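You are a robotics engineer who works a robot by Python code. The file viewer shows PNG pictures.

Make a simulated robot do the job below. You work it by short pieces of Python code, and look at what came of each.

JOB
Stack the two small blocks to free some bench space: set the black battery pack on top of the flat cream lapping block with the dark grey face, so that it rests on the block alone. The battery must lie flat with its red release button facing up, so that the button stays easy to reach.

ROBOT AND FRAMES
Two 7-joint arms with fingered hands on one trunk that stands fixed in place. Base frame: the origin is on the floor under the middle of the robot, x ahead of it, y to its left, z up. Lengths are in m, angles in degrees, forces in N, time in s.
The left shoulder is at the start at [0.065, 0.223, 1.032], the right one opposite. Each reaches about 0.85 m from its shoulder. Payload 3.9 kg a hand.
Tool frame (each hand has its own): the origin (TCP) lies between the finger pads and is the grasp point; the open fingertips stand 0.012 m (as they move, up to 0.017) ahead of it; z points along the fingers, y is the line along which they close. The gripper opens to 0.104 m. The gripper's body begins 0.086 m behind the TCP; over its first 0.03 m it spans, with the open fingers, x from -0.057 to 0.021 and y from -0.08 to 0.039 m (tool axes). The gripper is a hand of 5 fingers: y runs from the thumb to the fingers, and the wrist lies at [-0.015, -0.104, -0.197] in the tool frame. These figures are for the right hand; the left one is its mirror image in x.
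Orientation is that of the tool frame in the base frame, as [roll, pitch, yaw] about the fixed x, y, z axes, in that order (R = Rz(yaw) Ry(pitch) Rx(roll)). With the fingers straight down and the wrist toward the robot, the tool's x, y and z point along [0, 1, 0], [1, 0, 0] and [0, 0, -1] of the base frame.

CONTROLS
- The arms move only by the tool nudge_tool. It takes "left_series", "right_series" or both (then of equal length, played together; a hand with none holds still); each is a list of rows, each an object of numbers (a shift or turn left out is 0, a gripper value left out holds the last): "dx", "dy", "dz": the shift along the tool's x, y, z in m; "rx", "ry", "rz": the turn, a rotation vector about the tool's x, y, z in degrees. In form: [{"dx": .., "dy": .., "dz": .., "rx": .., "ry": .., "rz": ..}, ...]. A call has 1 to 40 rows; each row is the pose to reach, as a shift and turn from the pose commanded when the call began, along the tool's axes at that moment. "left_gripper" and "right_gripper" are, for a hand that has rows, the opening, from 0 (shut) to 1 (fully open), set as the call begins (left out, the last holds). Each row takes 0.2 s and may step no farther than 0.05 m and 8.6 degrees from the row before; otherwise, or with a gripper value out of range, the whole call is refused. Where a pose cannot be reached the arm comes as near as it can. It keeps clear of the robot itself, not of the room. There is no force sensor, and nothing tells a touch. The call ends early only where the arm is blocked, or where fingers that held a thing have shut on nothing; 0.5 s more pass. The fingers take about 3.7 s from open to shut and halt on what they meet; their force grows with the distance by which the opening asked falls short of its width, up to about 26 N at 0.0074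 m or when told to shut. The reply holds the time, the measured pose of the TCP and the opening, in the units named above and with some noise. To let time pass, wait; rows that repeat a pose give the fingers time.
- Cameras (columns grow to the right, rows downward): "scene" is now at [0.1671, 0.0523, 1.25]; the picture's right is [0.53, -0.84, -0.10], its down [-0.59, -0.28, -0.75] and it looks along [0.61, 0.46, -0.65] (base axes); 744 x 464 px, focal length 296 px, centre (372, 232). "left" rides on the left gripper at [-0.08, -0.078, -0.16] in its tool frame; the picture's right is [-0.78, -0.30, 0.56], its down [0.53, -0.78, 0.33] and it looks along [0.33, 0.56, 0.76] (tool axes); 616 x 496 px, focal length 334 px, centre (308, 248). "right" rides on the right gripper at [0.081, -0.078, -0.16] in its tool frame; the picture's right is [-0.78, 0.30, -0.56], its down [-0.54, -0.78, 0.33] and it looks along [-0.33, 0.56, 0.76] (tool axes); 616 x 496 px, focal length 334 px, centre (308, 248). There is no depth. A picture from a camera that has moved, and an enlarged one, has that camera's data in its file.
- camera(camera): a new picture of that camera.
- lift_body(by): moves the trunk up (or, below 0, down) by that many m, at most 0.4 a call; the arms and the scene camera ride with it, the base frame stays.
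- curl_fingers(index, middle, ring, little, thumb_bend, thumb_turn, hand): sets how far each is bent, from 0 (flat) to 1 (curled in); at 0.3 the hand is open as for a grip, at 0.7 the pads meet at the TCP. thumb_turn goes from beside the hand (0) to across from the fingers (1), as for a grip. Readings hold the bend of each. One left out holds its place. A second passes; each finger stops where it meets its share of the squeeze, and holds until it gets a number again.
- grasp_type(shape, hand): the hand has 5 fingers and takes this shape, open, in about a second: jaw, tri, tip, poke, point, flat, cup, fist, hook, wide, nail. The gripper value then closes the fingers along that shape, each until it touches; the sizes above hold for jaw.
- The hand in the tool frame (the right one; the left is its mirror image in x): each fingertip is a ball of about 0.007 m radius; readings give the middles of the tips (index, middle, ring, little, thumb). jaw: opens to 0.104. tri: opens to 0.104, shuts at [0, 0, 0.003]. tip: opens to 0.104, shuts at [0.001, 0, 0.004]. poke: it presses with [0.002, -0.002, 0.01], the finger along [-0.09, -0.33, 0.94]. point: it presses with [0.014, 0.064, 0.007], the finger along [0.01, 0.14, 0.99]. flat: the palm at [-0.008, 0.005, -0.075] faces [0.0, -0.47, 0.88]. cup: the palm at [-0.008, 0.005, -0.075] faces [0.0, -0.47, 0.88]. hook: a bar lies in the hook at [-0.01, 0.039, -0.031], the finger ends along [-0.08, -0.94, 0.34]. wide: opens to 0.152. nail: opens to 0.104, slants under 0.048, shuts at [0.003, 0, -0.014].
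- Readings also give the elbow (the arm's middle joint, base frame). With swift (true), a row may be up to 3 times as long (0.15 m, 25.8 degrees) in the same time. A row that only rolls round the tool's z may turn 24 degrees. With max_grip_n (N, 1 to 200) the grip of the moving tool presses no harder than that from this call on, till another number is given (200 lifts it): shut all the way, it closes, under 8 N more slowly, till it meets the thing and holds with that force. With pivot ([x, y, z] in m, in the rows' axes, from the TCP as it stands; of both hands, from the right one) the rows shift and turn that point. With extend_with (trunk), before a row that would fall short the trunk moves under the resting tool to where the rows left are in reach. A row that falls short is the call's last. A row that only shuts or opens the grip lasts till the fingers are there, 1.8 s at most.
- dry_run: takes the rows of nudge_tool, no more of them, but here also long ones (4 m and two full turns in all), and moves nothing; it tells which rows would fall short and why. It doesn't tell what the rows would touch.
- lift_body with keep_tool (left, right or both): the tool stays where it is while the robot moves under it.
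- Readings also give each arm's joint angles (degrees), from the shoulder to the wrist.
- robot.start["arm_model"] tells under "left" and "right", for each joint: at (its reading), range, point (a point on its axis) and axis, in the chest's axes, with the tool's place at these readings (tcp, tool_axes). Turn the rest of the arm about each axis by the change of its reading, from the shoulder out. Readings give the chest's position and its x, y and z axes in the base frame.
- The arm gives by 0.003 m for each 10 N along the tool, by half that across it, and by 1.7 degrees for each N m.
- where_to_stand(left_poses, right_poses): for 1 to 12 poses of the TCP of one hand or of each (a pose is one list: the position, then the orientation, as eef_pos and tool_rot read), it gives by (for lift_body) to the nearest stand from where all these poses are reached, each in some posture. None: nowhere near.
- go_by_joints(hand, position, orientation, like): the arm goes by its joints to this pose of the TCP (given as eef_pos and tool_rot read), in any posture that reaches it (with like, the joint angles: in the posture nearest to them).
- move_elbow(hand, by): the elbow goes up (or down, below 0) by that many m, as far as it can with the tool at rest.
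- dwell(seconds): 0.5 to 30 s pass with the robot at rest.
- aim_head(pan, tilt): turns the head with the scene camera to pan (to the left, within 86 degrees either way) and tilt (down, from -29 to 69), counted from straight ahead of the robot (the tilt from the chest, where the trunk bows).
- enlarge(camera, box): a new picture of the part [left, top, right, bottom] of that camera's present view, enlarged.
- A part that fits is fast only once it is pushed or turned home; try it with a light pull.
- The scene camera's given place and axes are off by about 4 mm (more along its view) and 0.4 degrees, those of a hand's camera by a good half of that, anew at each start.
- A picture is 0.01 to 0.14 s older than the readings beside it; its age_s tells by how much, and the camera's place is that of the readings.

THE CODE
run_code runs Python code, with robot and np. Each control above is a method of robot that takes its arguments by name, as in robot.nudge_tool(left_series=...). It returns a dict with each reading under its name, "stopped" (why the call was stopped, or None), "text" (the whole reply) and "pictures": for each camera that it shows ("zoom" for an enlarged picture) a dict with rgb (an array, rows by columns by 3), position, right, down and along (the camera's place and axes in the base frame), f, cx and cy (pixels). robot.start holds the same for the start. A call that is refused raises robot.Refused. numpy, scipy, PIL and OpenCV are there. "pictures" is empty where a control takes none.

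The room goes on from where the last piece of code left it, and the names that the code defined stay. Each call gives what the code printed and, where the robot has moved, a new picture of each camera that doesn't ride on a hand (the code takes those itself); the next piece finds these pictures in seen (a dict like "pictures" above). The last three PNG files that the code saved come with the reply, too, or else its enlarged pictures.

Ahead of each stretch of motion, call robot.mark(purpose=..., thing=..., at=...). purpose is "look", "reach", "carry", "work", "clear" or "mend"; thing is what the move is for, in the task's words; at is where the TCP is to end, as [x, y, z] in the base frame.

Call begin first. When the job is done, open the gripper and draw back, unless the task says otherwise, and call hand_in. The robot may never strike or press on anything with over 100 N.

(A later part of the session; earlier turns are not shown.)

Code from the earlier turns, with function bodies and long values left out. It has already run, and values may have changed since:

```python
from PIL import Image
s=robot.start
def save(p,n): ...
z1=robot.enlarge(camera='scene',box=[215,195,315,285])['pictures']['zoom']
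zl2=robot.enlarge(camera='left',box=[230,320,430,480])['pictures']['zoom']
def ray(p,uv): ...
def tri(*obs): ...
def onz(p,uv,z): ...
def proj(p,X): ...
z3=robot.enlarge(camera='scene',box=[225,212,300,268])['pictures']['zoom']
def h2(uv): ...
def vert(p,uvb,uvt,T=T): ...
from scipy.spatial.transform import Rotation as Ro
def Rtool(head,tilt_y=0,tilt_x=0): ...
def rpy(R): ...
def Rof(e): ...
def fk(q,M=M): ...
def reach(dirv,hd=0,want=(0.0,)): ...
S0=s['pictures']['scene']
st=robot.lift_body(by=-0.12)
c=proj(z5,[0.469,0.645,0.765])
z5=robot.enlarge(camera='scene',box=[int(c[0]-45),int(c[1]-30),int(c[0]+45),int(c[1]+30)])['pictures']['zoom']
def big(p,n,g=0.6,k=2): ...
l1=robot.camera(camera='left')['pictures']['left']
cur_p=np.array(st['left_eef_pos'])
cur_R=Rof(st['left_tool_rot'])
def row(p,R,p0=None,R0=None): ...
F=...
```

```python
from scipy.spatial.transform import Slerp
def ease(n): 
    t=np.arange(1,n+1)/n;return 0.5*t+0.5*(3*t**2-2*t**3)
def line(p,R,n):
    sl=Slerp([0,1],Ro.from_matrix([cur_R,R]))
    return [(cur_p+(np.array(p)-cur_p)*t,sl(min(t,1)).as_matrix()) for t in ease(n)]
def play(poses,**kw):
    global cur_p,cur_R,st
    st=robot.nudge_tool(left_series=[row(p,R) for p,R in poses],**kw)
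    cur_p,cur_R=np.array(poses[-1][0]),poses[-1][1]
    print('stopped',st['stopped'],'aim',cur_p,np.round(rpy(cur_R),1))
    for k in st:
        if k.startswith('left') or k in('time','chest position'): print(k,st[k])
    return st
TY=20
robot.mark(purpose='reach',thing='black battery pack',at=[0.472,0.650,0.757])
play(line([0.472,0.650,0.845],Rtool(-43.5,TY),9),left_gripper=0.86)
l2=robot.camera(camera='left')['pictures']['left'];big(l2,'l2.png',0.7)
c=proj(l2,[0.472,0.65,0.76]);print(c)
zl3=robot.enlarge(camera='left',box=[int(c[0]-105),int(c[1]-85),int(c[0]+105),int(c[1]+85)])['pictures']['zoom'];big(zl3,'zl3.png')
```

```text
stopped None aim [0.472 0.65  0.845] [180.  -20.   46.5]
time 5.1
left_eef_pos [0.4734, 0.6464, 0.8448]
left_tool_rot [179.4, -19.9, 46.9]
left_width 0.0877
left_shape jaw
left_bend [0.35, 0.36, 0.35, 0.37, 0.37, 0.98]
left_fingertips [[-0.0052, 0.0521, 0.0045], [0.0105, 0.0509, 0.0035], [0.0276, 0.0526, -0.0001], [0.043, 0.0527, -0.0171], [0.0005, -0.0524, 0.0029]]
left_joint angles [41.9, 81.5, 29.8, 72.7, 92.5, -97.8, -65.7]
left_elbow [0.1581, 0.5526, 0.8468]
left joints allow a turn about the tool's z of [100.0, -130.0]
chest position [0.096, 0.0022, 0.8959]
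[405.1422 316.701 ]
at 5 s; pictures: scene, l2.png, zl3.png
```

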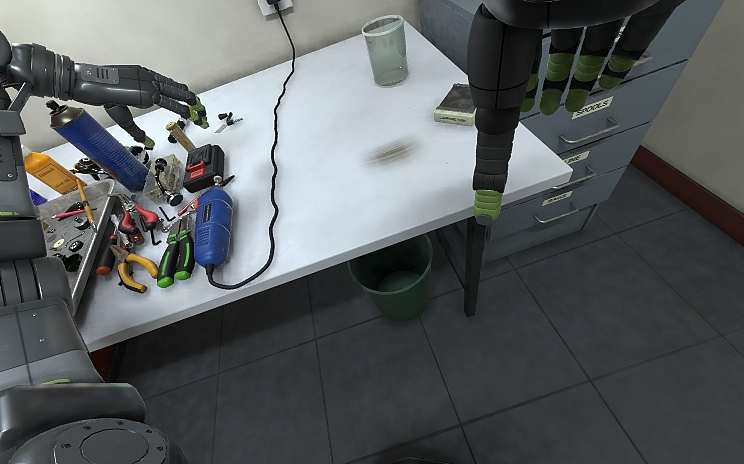

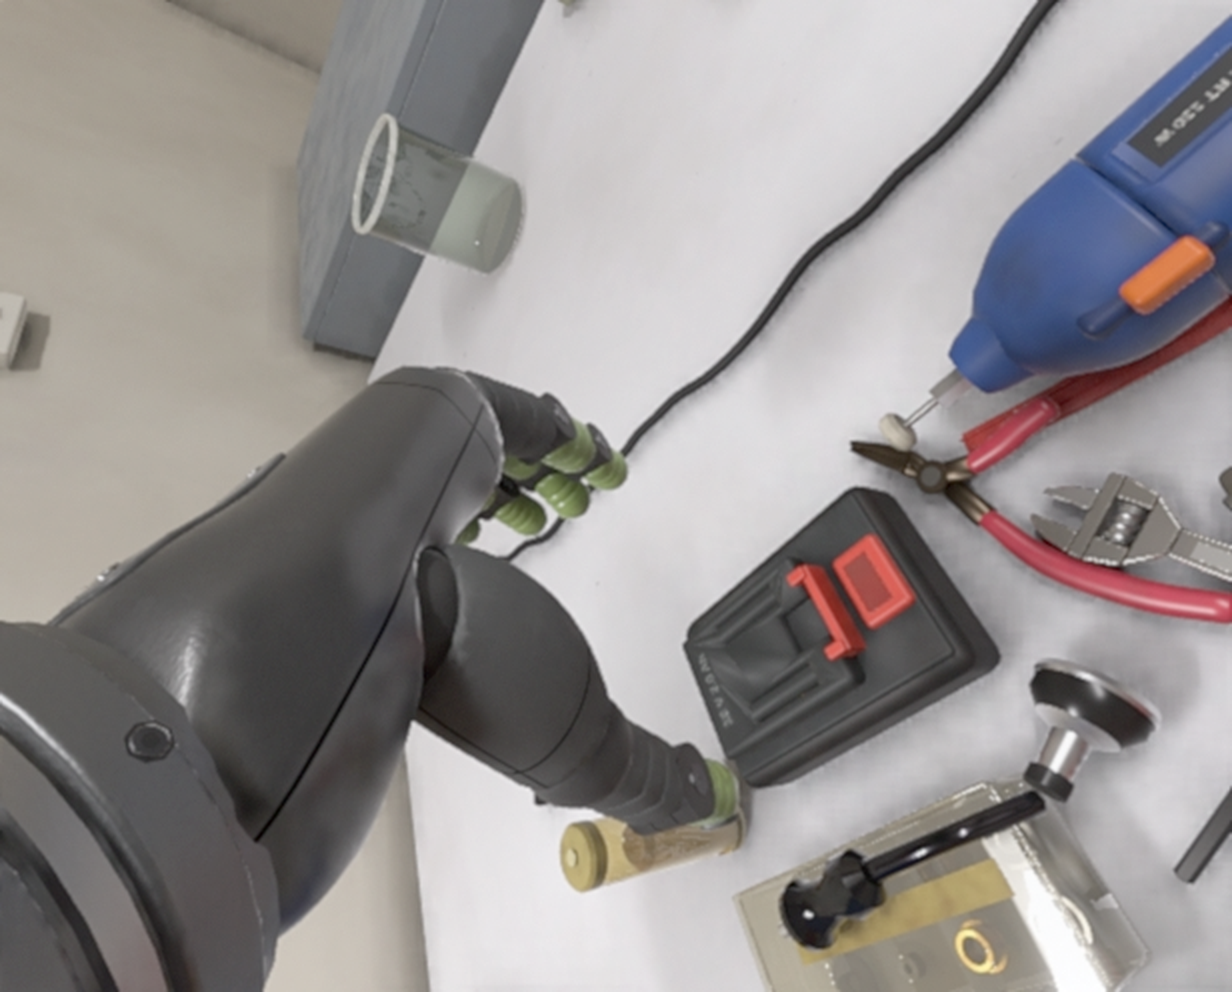

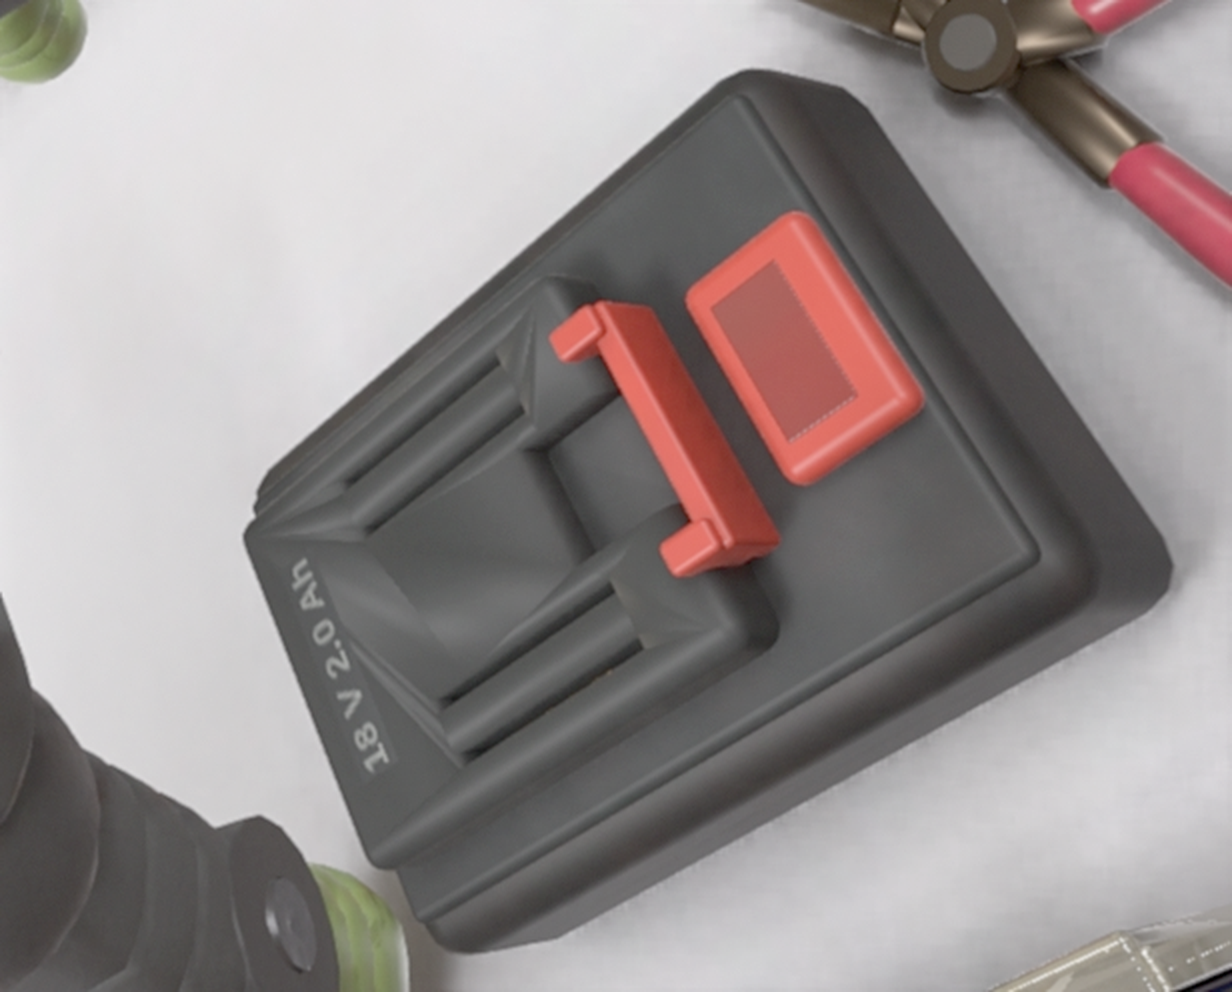

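```python
L3={'plate nl':(1036,558),'plate nr':(738,95),'btn nl':(857,397),'btn nr':(775,261),'btn fr':(712,308),'tabL':(688,545),'tabR':(575,330),'h':(301,572),'1':(373,765)}
for k,v in L3.items(): print(k,*tri((z3,h2(F[k][0])),(z5,h2(F[k][1])),(zl3,h2(v))),tri((z3,h2(F[k][0])),(zl3,h2(v)))[0],tri((z5,h2(F[k][1])),(zl3,h2(v)))[0])
print('left only')
print('plier',tri((zl2,(361,71)),(l2,h2((852,446)))))
print('wheel',tri((zl2,(368,126)),(l2,h2((898,432)))))
print('allen',tri((zl2,(276,415)),(l2,h2((1184,878))),(l1,h2((531,933)))))
print('boxfr',tri((zl2,(72,229)),(l2,h2((736,897)))))
print(l2['position'],zl3['position'])
rr=robot.camera(camera='left');print(rr['text'])
```

```text
plate nl [0.42   0.6398 0.7642] [0.001  0.0008 0.0006] [0.4191 0.6392 0.7658] [0.4202 0.6396 0.7635]
plate nr [0.4645 0.5984 0.7638] [0.001  0.0008 0.0003] [0.4637 0.5982 0.7652] [0.4648 0.5981 0.763 ]
btn nl [0.4389 0.6285 0.7699] [0.001  0.0007 0.0006] [0.4381 0.6281 0.7713] [0.4391 0.6283 0.7692]
btn nr [0.4519 0.6164 0.77  ] [0.0013 0.0009 0.0008] [0.4509 0.616  0.7716] [0.452  0.6161 0.769 ]
btn fr [0.4582 0.6233 0.7702] [0.001  0.0008 0.0007] [0.4572 0.6229 0.7715] [0.4586 0.6231 0.7695]
tabL [0.4514 0.649  0.7765] [0.0015 0.001  0.0011] [0.45   0.6481 0.7784] [0.4516 0.6487 0.7754]
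tabR [0.4718 0.6296 0.7767] [0.0016 0.001  0.0011] [0.4704 0.6291 0.7785] [0.472  0.6293 0.7757]
h [0.5096 0.6723 0.7737] [0.0013 0.0008 0.0007] [0.5083 0.6715 0.7754] [0.5098 0.6721 0.7729]
1 [0.49   0.691  0.7737] [0.001  0.0007 0.0003] [0.4889 0.69   0.7754] [0.4903 0.6909 0.7731]
left only
plier (array([0.4856, 0.578 , 0.7384]), array([0.0004, 0.0004]))
wheel (array([0.4542, 0.5748, 0.7604]), array([0.0001, 0.0001]))
allen (array([0.3653, 0.681 , 0.7344]), array([0.0009, 0.0002, 0.001 ]))
boxfr (array([0.4742, 0.7488, 0.7682]), array([0.0001, 0.0001]))
[0.3258 0.6065 0.9664] [0.3258 0.6065 0.9664]
taken
at 5 s; pictures: none, as the robot has not moved
```

```python
import cv2
from scipy.optimize import least_squares
T=0.735
nl=onz(zl3,h2((1036,558)),0.764);nr=onz(zl3,h2((738,95)),0.764);fl=onz(zl3,h2((422,922)),0.764);fr=onz(z5,h2((985,147)),0.763)
print(nl,nr,fl,fr,np.linalg.norm(fl-nl),np.degrees(np.arctan2(*(fl-nl)[1::-1])),np.degrees(np.arctan2(*(nr-nl)[1::-1])))
B=(nr+fl)/2;print('centre',B)
hd=np.radians(47.2);u=np.array([np.cos(hd),np.sin(hd),0]);n=np.array([-u[1],u[0],0])
def un(X): return np.array([(X-B)@u,(X-B)@n,X[2]])
for nm,uv,z in [('left bottom',(1100,652),T+.002),('left bottom',(600,915),T+.002),('near bottom',(900,165),T+.002),('near bottom',(1140,500),T+.002)]: print(nm,un(onz(zl3,h2(uv),z)))
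for nm,uv,z in [('box fr',(736,897),0.768),('box nr',(985,783),0.768),('crank',(830,900),0.778),('vial top',(574,856),0.815),('plier',(852,446),0.738),('wheel',(898,432),0.760)]: print(nm,un(onz(l2,h2(uv),z)))
def overlay(p,boxes,name,k=2,g=0.65):
    a=(np.clip((p['rgb']/255.)**g,0,1)*255).astype('uint8');a=cv2.resize(a,None,fx=k,fy=k,interpolation=cv2.INTER_CUBIC)
    for c,R,h in boxes:
        C=np.array([c+R@(np.array([i,j,m])*h) for i in(-1,1) for j in(-1,1) for m in(-1,1)]);U=proj(p,C)*k
        for i in range(8):
            for b in (1,2,4):
                if not i&b: cv2.line(a,tuple(map(int,U[i])),tuple(map(int,U[i|b])),(0,255,0),1,cv2.LINE_AA)
    Image.fromarray(a).save(name)
RB=np.c_[u,n,[0,0,1]];Bc=np.array([B[0],B[1],T+0.014])
overlay(zl3,[(Bc,RB,np.array([0.051,0.035,0.014]))],'o1.png')
overlay(z5,[(Bc,RB,np.array([0.051,0.035,0.014]))],'o2.png')
Cp=np.array(st['chest position']);CR=np.array(st['chest axes']).T
def fkw(q):
    p,R,P=fk(q);return Cp+CR@p,CR@R,P@CR.T+Cp
def ik(p,R,ez,q0):
    def f(q):
        a,b,P=fkw(q);return np.r_[(a-p)*100,Ro.from_matrix(b.T@R).as_rotvec()*20,(P[3][2]-ez)*20]
    r=least_squares(f,q0);return r.x,fkw(r.x)[2][3],r.cost
q0=st['left_joint angles'];print(fkw(q0)[0],fkw(q0)[2][3])
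for nm,p,R in [('here',cur_p,cur_R),('grasp',[B[0],B[1],0.752],Rtool(-43,20)),('mid',[0.63,0.43,0.84],Rtool(-68,20)),('place',[0.773,0.225,0.78],Rtool(-91,20))]:
    for ez in (0.8,0.85,0.9,0.95,1.0):
        q,e,c=ik(np.array(p),R,ez,q0);print(nm,ez,np.round(q),e,round(c,4))
```

```text
[0.4195 0.6395 0.764 ] [0.4641 0.5982 0.764 ] [0.485  0.7102 0.764 ] [0.5308 0.6701 0.763 ] 0.09635810818174768 47.15488862922339 -42.78460359400009
centre [0.4746 0.6542 0.764 ]
left bottom [-0.0368  0.036   0.737 ]
left bottom [0.0422 0.0349 0.737 ]
near bottom [-0.0492 -0.023   0.737 ]
near bottom [-0.0502  0.0246  0.737 ]
box fr [0.0696 0.0646 0.768 ]
box nr [-0.0374  0.0637  0.768 ]
crank [0.021  0.0757 0.778 ]
vial top [0.0941 0.0354 0.815 ]
plier [-0.0478 -0.0603  0.738 ]
wheel [-0.072  -0.0391  0.76  ]
[0.473  0.6433 0.846 ] [0.159  0.5482 0.8476]
here 0.8 [  81.   59.   31.   71.   52. -124.  -76.] [0.2729 0.5086 0.803 ] 0.0019
here 0.85 [ 45.  82.  26.  71.  92. -98. -67.] [0.1613 0.5482 0.85  ] 0.0
here 0.9 [-88.  85. 141.  71. 110. -85. -70.] [0.1232 0.5502 0.9   ] 0.0
here 0.95 [-120.   76.  158.   71.  125.  -76.  -75.] [0.1051 0.5422 0.95  ] 0.0
here 1.0 [ 47. 113. -26.  71. 142. -68. -83.] [0.1023 0.5267 1.    ] 0.0
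grasp 0.8 [ 19.  74.  44.  76.  91. -89. -71.] [0.1371 0.541  0.8   ] 0.0
grasp 0.85 [-23.  80.  70.  76. 106. -77. -73.] [0.108  0.5488 0.85  ] 0.0
grasp 0.9 [-83.  80. 115.  76. 120. -68. -77.] [0.0953 0.5483 0.9   ] 0.0
grasp 0.95 [-117.   74.  136.   76.  136.  -59.  -84.] [0.0957 0.5413 0.95  ] 0.0
grasp 1.0 [-138.   66.  141.   76.  155.  -53.  -95.] [0.1102 0.5273 1.    ] 0.0
mid 0.8 [  91.   45.   -3.   76.   70. -112.  -64.] [0.3524 0.4517 0.8   ] 0.0
mid 0.85 [100.  61. -34.  76.  94. -94. -62.] [0.2979 0.5039 0.85  ] 0.0
mid 0.9 [121.  68. -69.  76. 109. -81. -64.] [0.2681 0.5203 0.9   ] 0.0
mid 0.95 [-31. 111.  71.  76. 123. -71. -69.] [0.2495 0.5207 0.95  ] 0.0
mid 1.0 [ 169.   63. -141.   76.  139.  -63.  -77.] [0.2398 0.5081 1.    ] 0.0
place 0.8 [ 103.   10.    2.   42.   42. -104.  -91.] [0.4506 0.2811 0.8323] 0.2624
place 0.85 [106.  19. -24.  39.  67. -96. -87.] [0.4435 0.3191 0.85  ] 0.0
place 0.9 [118.  28. -71.  39. 110. -81. -86.] [0.4282 0.3608 0.9   ] 0.0
place 0.95 [ 130.   28. -109.   39.  143.  -71.  -94.] [0.4205 0.3607 0.95  ] 0.0
place 1.0 [ 141.   19. -154.   39.  189.  -68. -109.] [0.4198 0.3223 1.    ] 0.0
at 5 s; pictures: o1.png, o2.png
```

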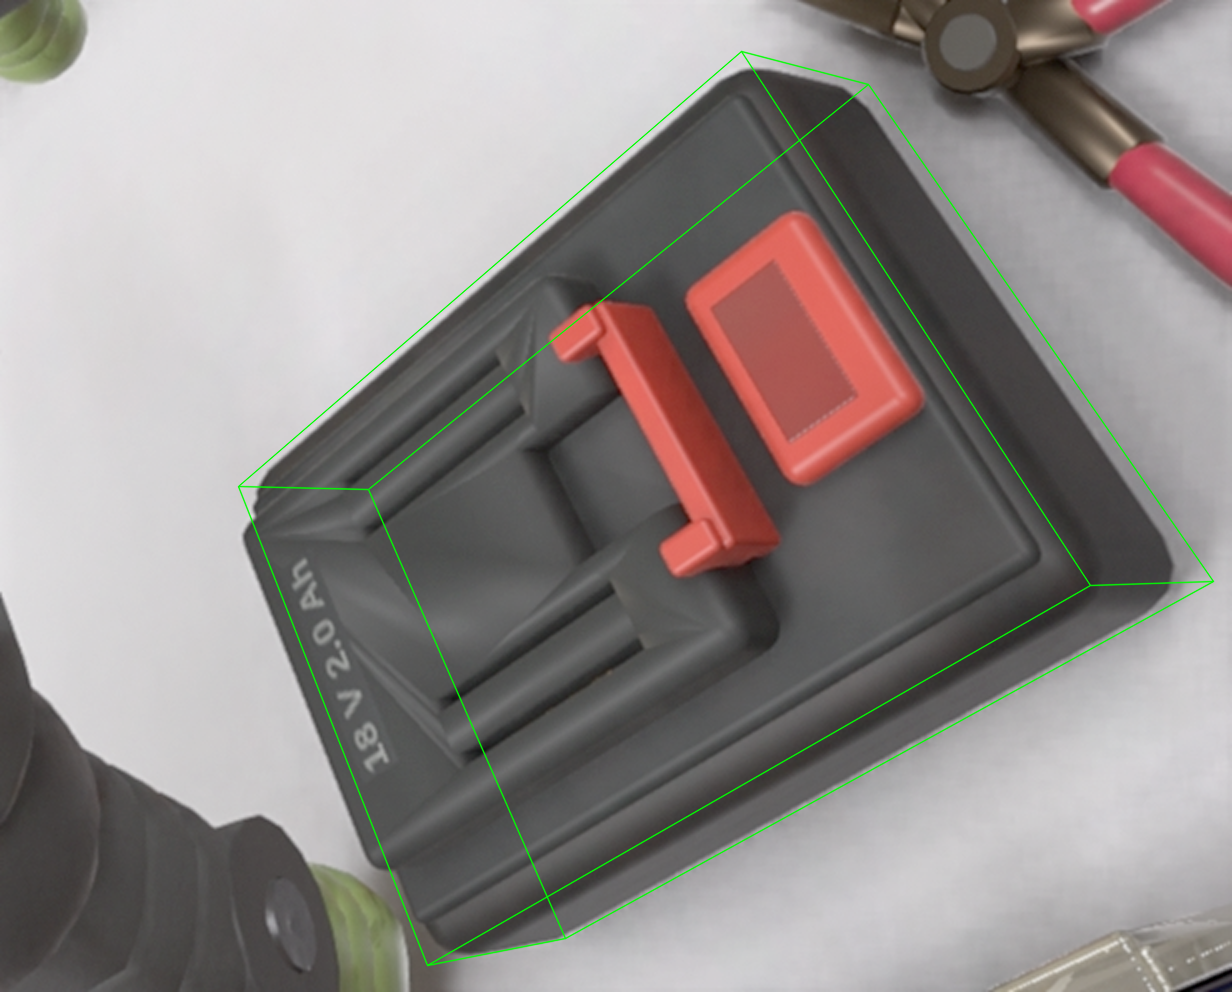

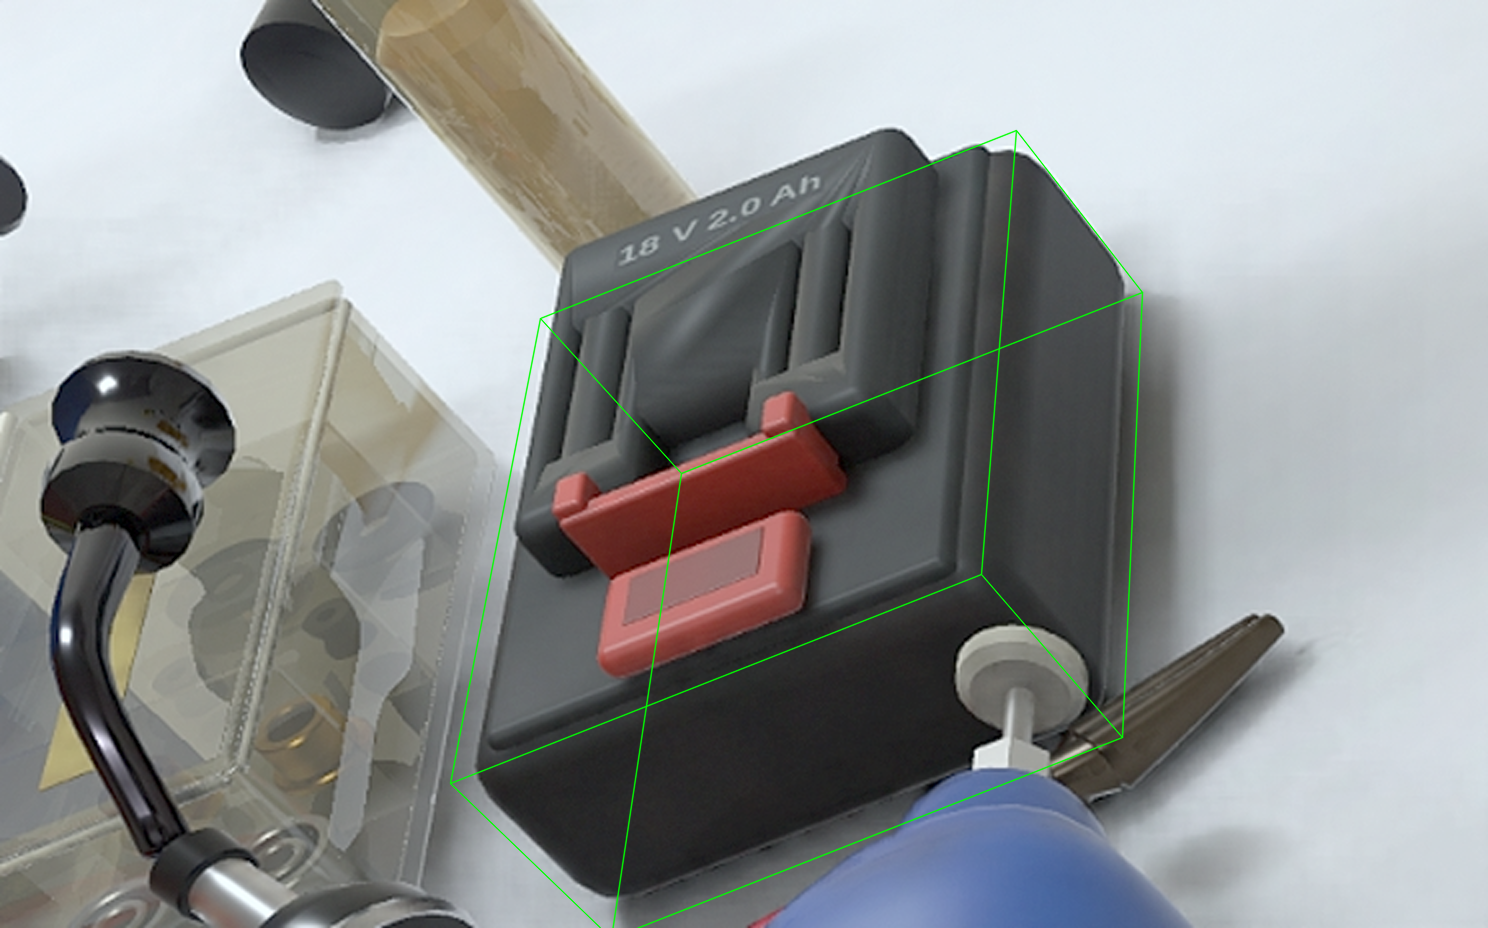

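```python
G=np.array([B[0],B[1],0.7525])-0.002*n-0.003*u
Rg=Rtool(-42.8,TY)
robot.mark(purpose='reach',thing='black battery pack',at=[float(v) for v in G])
st=robot.move_elbow(hand='left',by=0.07);print(st['text'])
Rp=Rtool(-91,TY)
print(robot.dry_run(left_series=[row(G,Rg),row(G+[0,0,0.08],Rg),row([0.62,0.42,0.85],Rtool(-68,TY)),row([0.773,0.225,0.81],Rp),row([0.773,0.225,0.78],Rp)])['text'])
```

```text
time: 8.2
left_eef_pos: [0.4729, 0.6467, 0.8443]
left_tool_rot: [179.4, -19.9, 46.9]
left_width: 0.0877
left_shape: jaw
left_bend: [0.35, 0.36, 0.35, 0.37, 0.37, 0.98]
left_fingertips: [[-0.0052, 0.0521, 0.0045], [0.0105, 0.0509, 0.0035], [0.0276, 0.0526, -0.0001], [0.043, 0.0527, -0.0171], [0.0005, -0.0524, 0.0029]]
left_joint angles: [-10.6, 86.1, 70.9, 72.8, 102.1, -89.7, -66.9]
left_elbow: [0.1295, 0.55, 0.8762]
left hand out of reach, approached as far as the arm can: row 1
right_eef_pos: [0.4621, 0.0805, 0.9225]
right_tool_rot: [-179.8, 0.2, 90.0]
right_width: 0.1037
right_shape: jaw
right_bend: [0.3, 0.3, 0.3, 0.3, 0.3, 0.97]
right_fingertips: [[0.0064, 0.0579, 0.0028], [-0.0108, 0.059, 0.0036], [-0.0278, 0.0588, -0.0002], [-0.0438, 0.0571, -0.0191], [-0.0003, -0.0592, 0.0022]]
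right_joint angles: [142.7, 3.6, -71.5, 100.1, -96.2, 109.2, -86.1]
right_elbow: [0.4149, -0.2233, 1.0455]
trunk travel left (down, up): [-0.041, 0.35]
chest position: [0.0932, 0.0034, 0.9009]
chest axes: [[0.9074, -0.0012, -0.4202], [0.0, 1.0, -0.0029], [0.4202, 0.0027, 0.9074]]
head pan, tilt: [32.7, 31.2]
every row is in reach
left fingertips at the last pose, as now bent (base frame): [[0.769, 0.171, 0.775], [0.785, 0.171, 0.78], [0.799, 0.169, 0.79], [0.808, 0.17, 0.811], [0.776, 0.275, 0.777]]
at 8 s; pictures: scene
```

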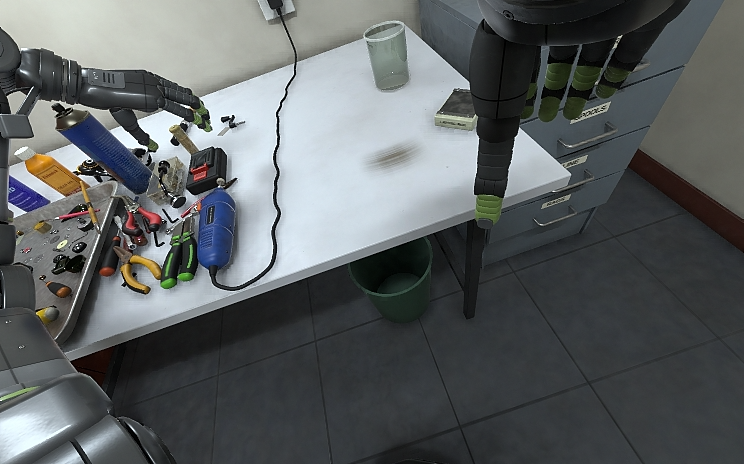

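```python
cur_p=np.array(st['left_eef_pos']);cur_R=Rof(st['left_tool_rot'])
Cp=np.array(st['chest position']);CR=np.array(st['chest axes']).T
def jac(q):
    p,R,_=fkw(q);J=np.zeros((6,7))
    for i in range(7):
        d=np.array(q,float);d[i]+=0.01;a,b,_=fkw(d)
        J[:,i]=np.r_[a-p,Ro.from_matrix(b@R.T).as_rotvec()]/np.radians(0.01)
    return J
def sim(q,wps,N=20):
    q=np.array(q,float)
    for p,R in wps:
        p0,R0,_=fkw(q);sl=Slerp([0,1],Ro.from_matrix([R0,R]))
        for k in range(1,N+1):
            pt=p0+(np.array(p)-p0)*k/N;Rt=sl(k/N).as_matrix()
            for _ in range(2):
                a,b,P=fkw(q);e=np.r_[pt-a,Ro.from_matrix(Rt@b.T).as_rotvec()]
                q+=np.degrees(np.linalg.pinv(jac(q))@e)
            if k%(N//2)==0: print(pt,np.round(q),fkw(q)[2][3])
    return q
sim(st['left_joint angles'],[(G,Rg),(G+[0,0,0.1],Rg),([0.62,0.42,0.87],Rtool(-68,TY)),([0.773,0.225,0.81],Rp),([0.773,0.225,0.78],Rp)])
S1=seen['scene']
print('tray corner',tri((S0,(140,372)),(S1,(68,335))), 'yellow driver',tri((S0,(132,346)),(S1,(50,313))))
```

```text
[0.4729 0.6479 0.7995] [-13.  82.  67.  76. 102. -84. -69.] [0.1185 0.5509 0.8591]
[0.474  0.6506 0.7525] [-15.  79.  63.  77. 103. -78. -71.] [0.1072 0.549  0.8449]
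[0.474  0.6506 0.8025] [-13.  83.  67.  75. 102. -84. -69.] [0.121  0.5513 0.8624]
[0.474  0.6506 0.8525] [-11.  88.  71.  71. 102. -90. -67.] [0.1373 0.552  0.8855]
[0.547  0.5353 0.8612] [-16.  97.  66.  79. 114. -80. -64.] [0.1728 0.5469 0.9231]
[0.62 0.42 0.87] [-25. 113.  66.  77. 125. -72. -67.] [0.2425 0.5193 0.9714]
[0.6965 0.3225 0.84  ] [-37. 130.  69.  66. 134. -68. -77.] [0.3295 0.4641 0.9834]
[0.773 0.225 0.81 ] [-50. 154.  74.  35. 141. -75. -93.] [0.4216 0.3508 0.9611]
[0.773 0.225 0.795] [-51. 153.  74.  37. 141. -73. -93.] [0.4209 0.3558 0.9548]
[0.773 0.225 0.78 ] [-52. 152.  74.  38. 141. -72. -93.] [0.4206 0.3598 0.9483]
tray corner (array([0.1198, 0.6276, 0.7162]), array([0.0058, 0.0058])) yellow driver (array([0.1372, 0.6605, 0.7475]), array([0.0005, 0.0005]))
at 8 s; pictures: none, as the robot has not moved
```

```python
G[2]=0.7515
play(line(G,Rg,7),left_gripper=0.81)
l3=robot.camera(camera='left')['pictures']['left'];big(l3,'l3.png',0.7)
def zoom(cam,X,w,h):
    p=robot.camera(camera=cam)['pictures'][cam];c=proj(p,X)
    H,W=p['rgb'].shape[:2]
    return robot.enlarge(camera=cam,box=[max(0,int(c[0]-w)),max(0,int(c[1]-h)),min(W,int(c[0]+w)),min(H,int(c[1]+h))])['pictures']['zoom']
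z6=zoom('scene',G+[0,0,0.02],64,40);big(z6,'z6.png')
```

```text
stopped None aim [0.474  0.6506 0.7515] [180.  -20.   47.2]
time 10.1
left_eef_pos [0.4729, 0.6514, 0.7523]
left_tool_rot [179.8, -20.2, 47.0]
left_width 0.0847
left_shape jaw
left_bend [0.38, 0.37, 0.37, 0.38, 0.38, 0.98]
left_fingertips [[-0.0058, 0.0493, 0.0038], [0.0111, 0.0499, 0.0044], [0.0273, 0.0499, -0.0001], [0.0437, 0.0499, -0.0151], [-0.0003, -0.0488, 0.0036]]
left_joint angles [-13.5, 78.8, 62.5, 77.4, 102.7, -78.8, -71.5]
left_elbow [0.1053, 0.5475, 0.8437]
left joints allow a turn about the tool's z of [110.0, -220.0]
chest position [0.0927, 0.0026, 0.9003]
at 10 s; pictures: scene, l3.png, z6.png
```

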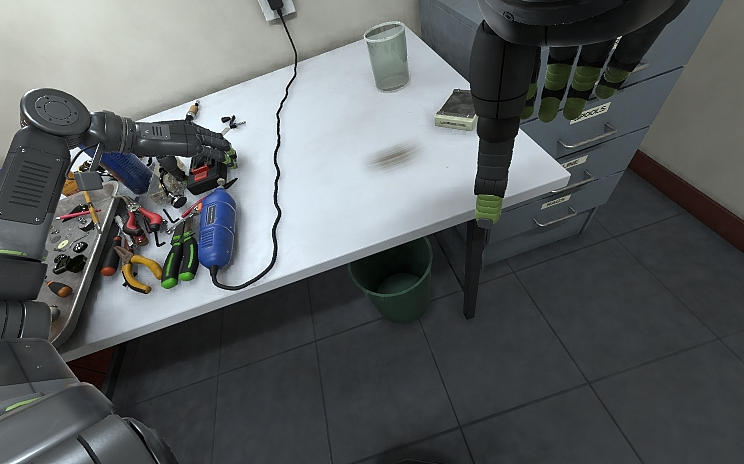

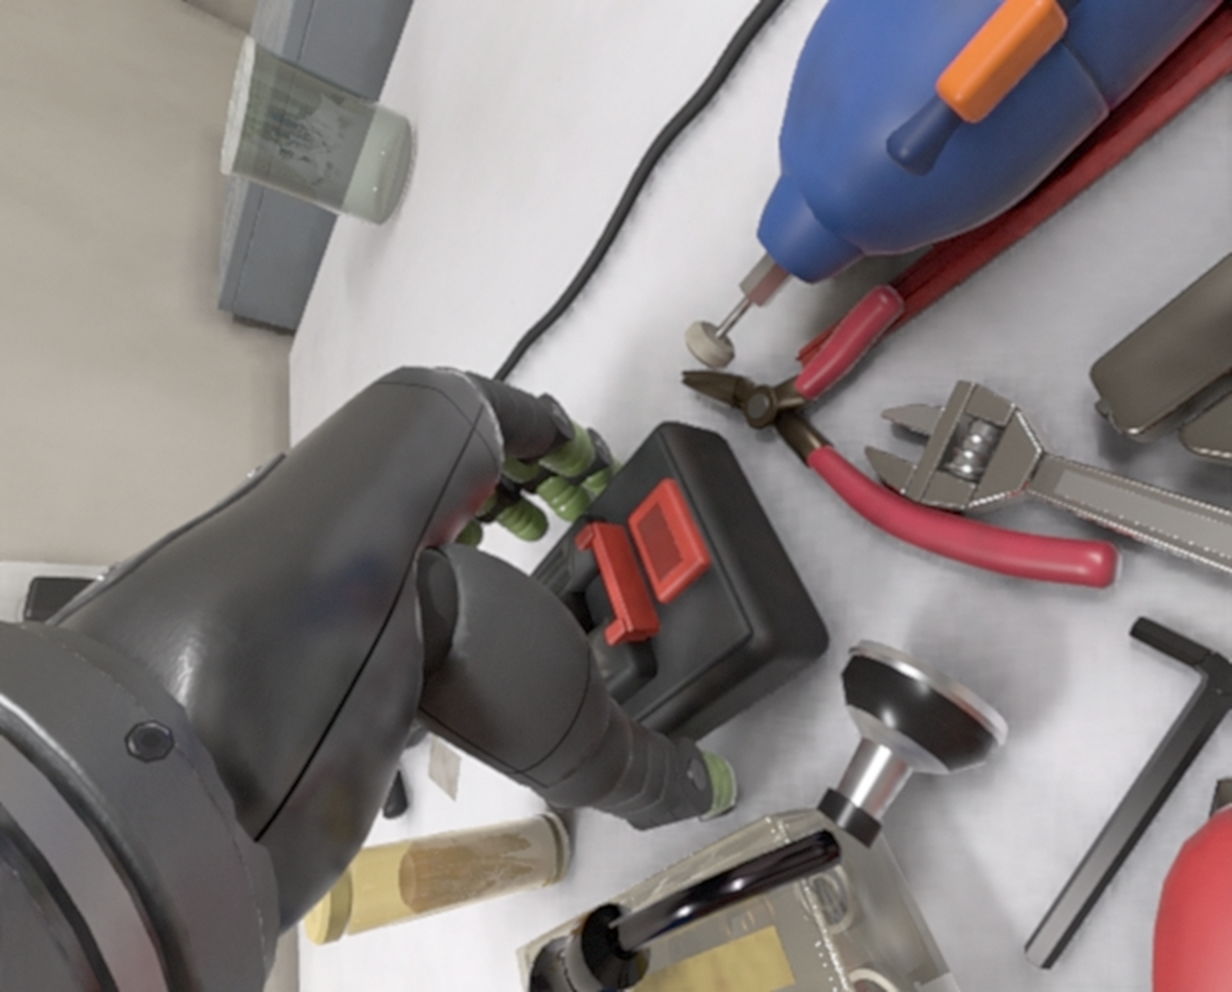

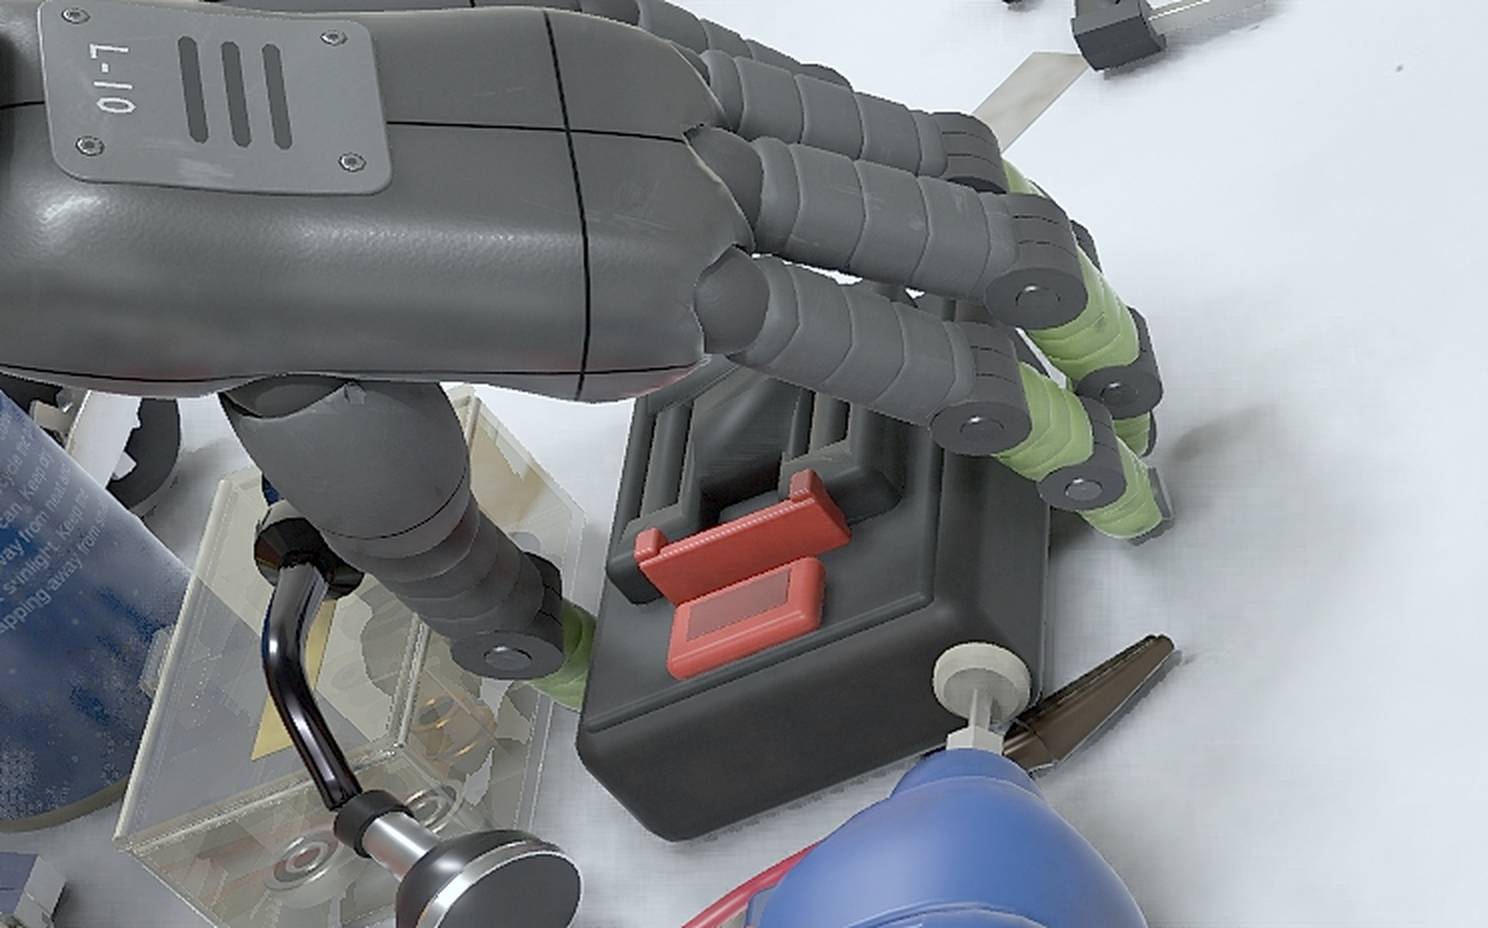

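```python
BOX=[255,195,435,385]
za=robot.enlarge(camera='left',box=BOX)['pictures']['zoom']
overlay(za,[(Bc,RB,np.array([0.051,0.0345,0.014]))],'za.png')
st=robot.curl_fingers(index=0.7,middle=0.7,thumb_bend=0.7,hand='left');print(st['text']);stg=st
zb=robot.enlarge(camera='left',box=BOX)['pictures']['zoom'];big(zb,'zb.png')
z7=zoom('scene',G+[0,0,0.02],64,40);big(z7,'z7.png')
```

```text
time: 11.2
left_eef_pos: [0.473, 0.6509, 0.7542]
left_tool_rot: [-179.7, -20.3, 47.0]
left_width: 0.0674
left_shape: fingers
left_bend: [0.38, 0.37, 0.38, 0.38, 0.35, 1.0]
left_fingertips: [[-0.0066, 0.047, 0.0044], [0.0148, 0.0477, 0.0092], [0.0278, 0.0501, 0.0001], [0.0437, 0.0499, -0.0151], [0.001, -0.0343, 0.0061]]
left_joint angles: [-13.6, 79.0, 62.7, 77.7, 102.1, -79.1, -71.1]
left_elbow: [0.1077, 0.5488, 0.844]
right_eef_pos: [0.4635, 0.0791, 0.9218]
right_tool_rot: [-179.8, 0.2, 89.9]
right_width: 0.1037
right_shape: jaw
right_bend: [0.3, 0.3, 0.3, 0.3, 0.3, 0.97]
right_fingertips: [[0.0064, 0.0579, 0.0028], [-0.0108, 0.059, 0.0036], [-0.0278, 0.0588, -0.0002], [-0.0438, 0.0571, -0.0191], [-0.0003, -0.0592, 0.0022]]
right_joint angles: [142.6, 3.5, -71.6, 99.9, -96.3, 109.1, -86.2]
right_elbow: [0.4148, -0.2247, 1.0443]
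trunk travel left (down, up): [-0.041, 0.35]
chest position: [0.0926, 0.0024, 0.9002]
chest axes: [[0.908, -0.0007, -0.419], [-0.0001, 1.0, -0.002], [0.419, 0.0018, 0.908]]
head pan, tilt: [32.7, 31.2]
at 11 s; pictures: scene, za.png, zb.png, z7.png
```

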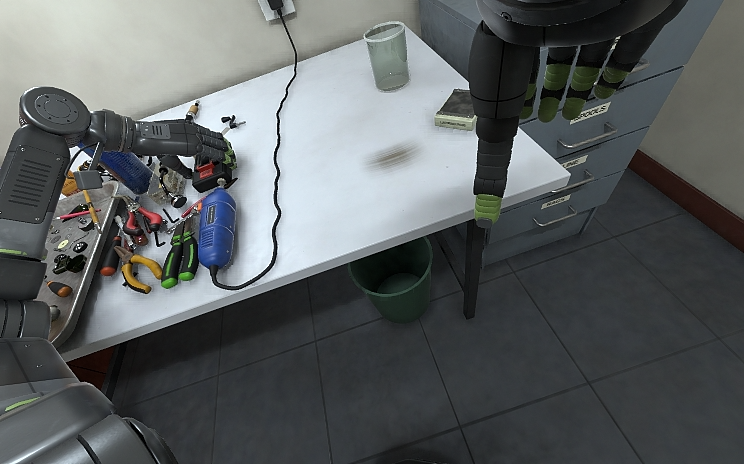

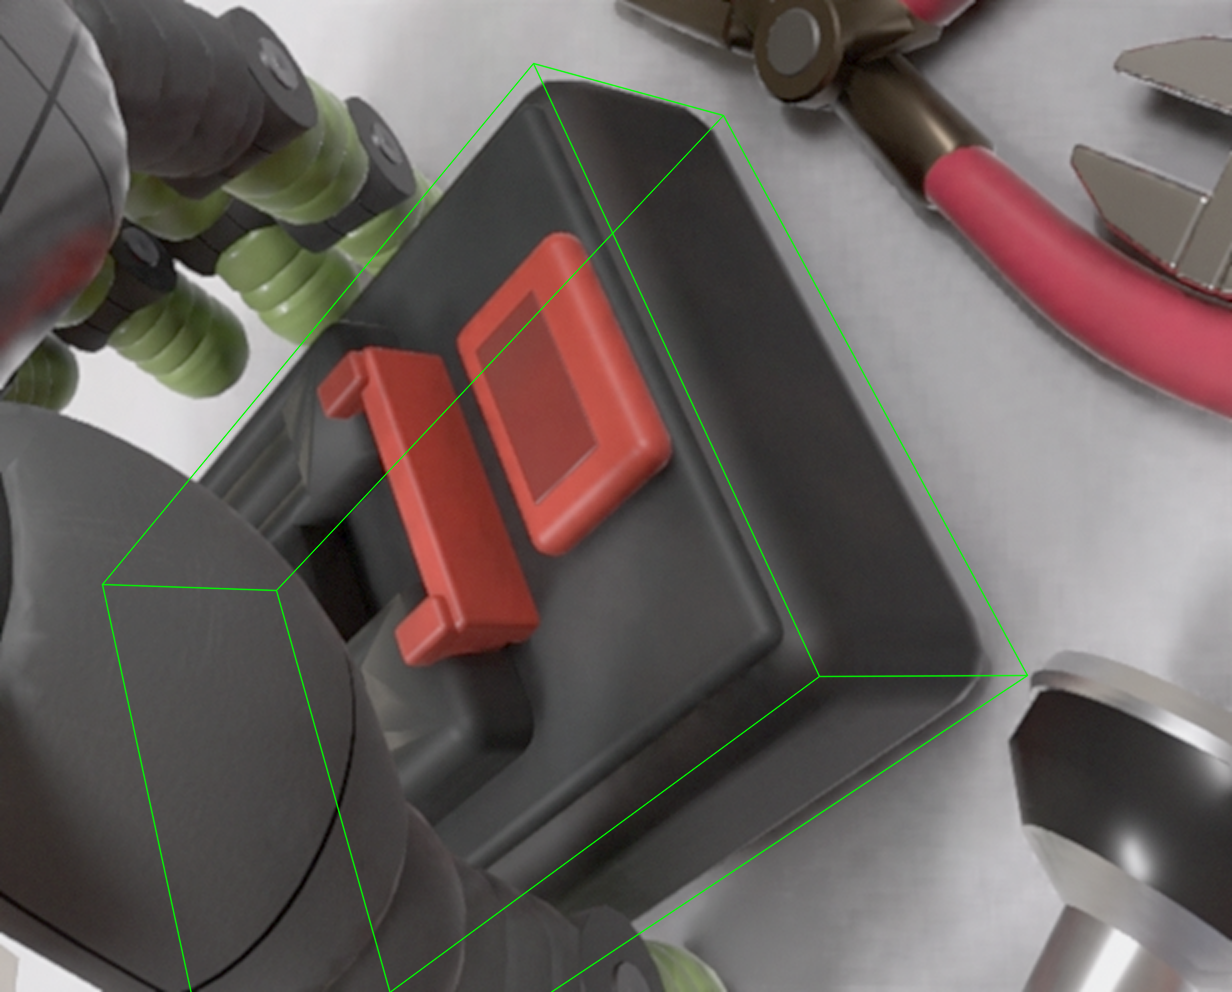

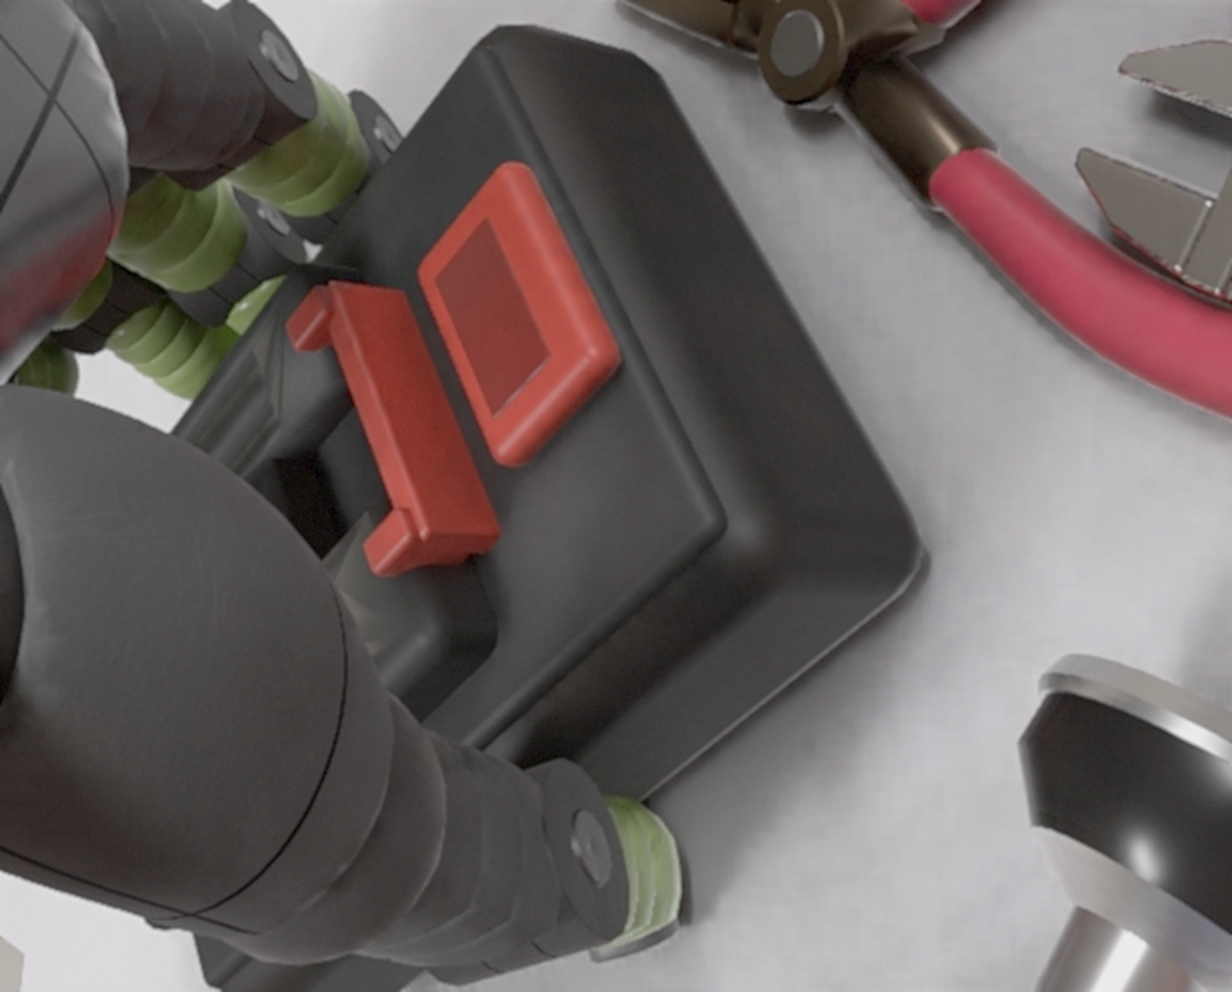

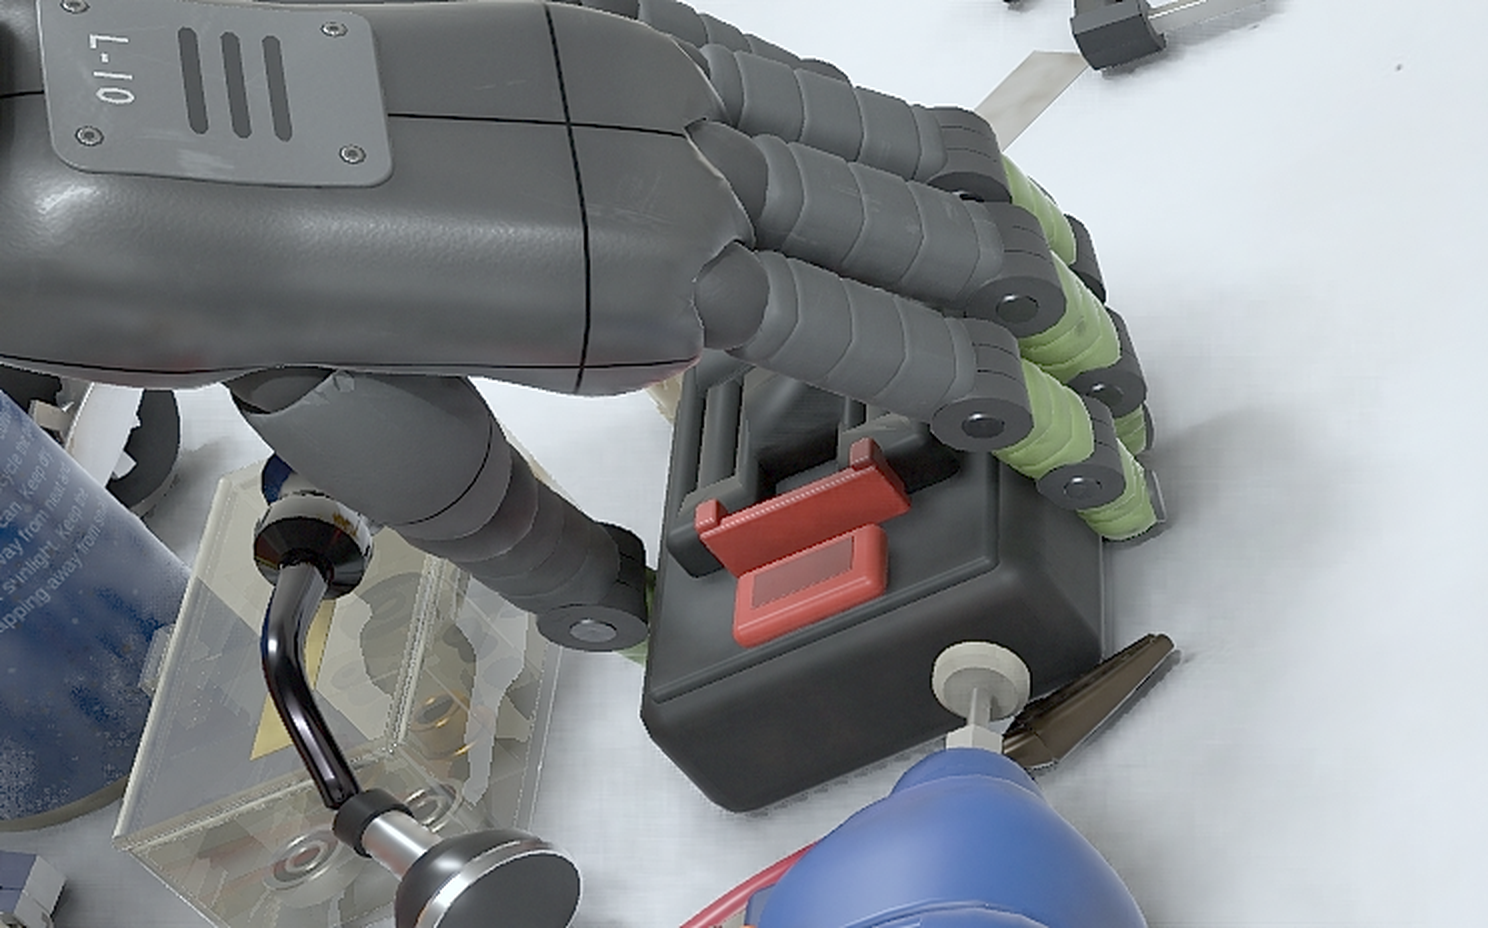

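```python
robot.mark(purpose='carry',thing='black battery pack',at=[0.771,0.231,0.779])
play(line(G+[0,0,0.07],Rg,5))
zc=robot.enlarge(camera='left',box=BOX)['pictures']['zoom'];big(zc,'zc.png');stl=st
z8=zoom('scene',cur_p+[0,0,-0.01],80,50);big(z8,'z8.png')
```

```text
stopped None aim [0.474  0.6506 0.8215] [180.  -20.   47.2]
time 12.7
left_eef_pos [0.4753, 0.6495, 0.8196]
left_tool_rot [-179.9, -20.0, 47.0]
left_width 0.0674
left_shape fingers
left_bend [0.38, 0.36, 0.37, 0.38, 0.35, 1.0]
left_fingertips [[-0.006, 0.0495, 0.0046], [0.0135, 0.0496, 0.0086], [0.0278, 0.0501, 0.0001], [0.0437, 0.0499, -0.0151], [0.0003, -0.0333, 0.0069]]
left_joint angles [-9.1, 84.7, 66.9, 73.6, 101.5, -87.5, -67.9]
left_elbow [0.1275, 0.5513, 0.871]
left joints allow a turn about the tool's z of [110.0, -220.0]
chest position [0.0948, 0.0024, 0.899]
at 13 s; pictures: scene, zc.png, z8.png
```

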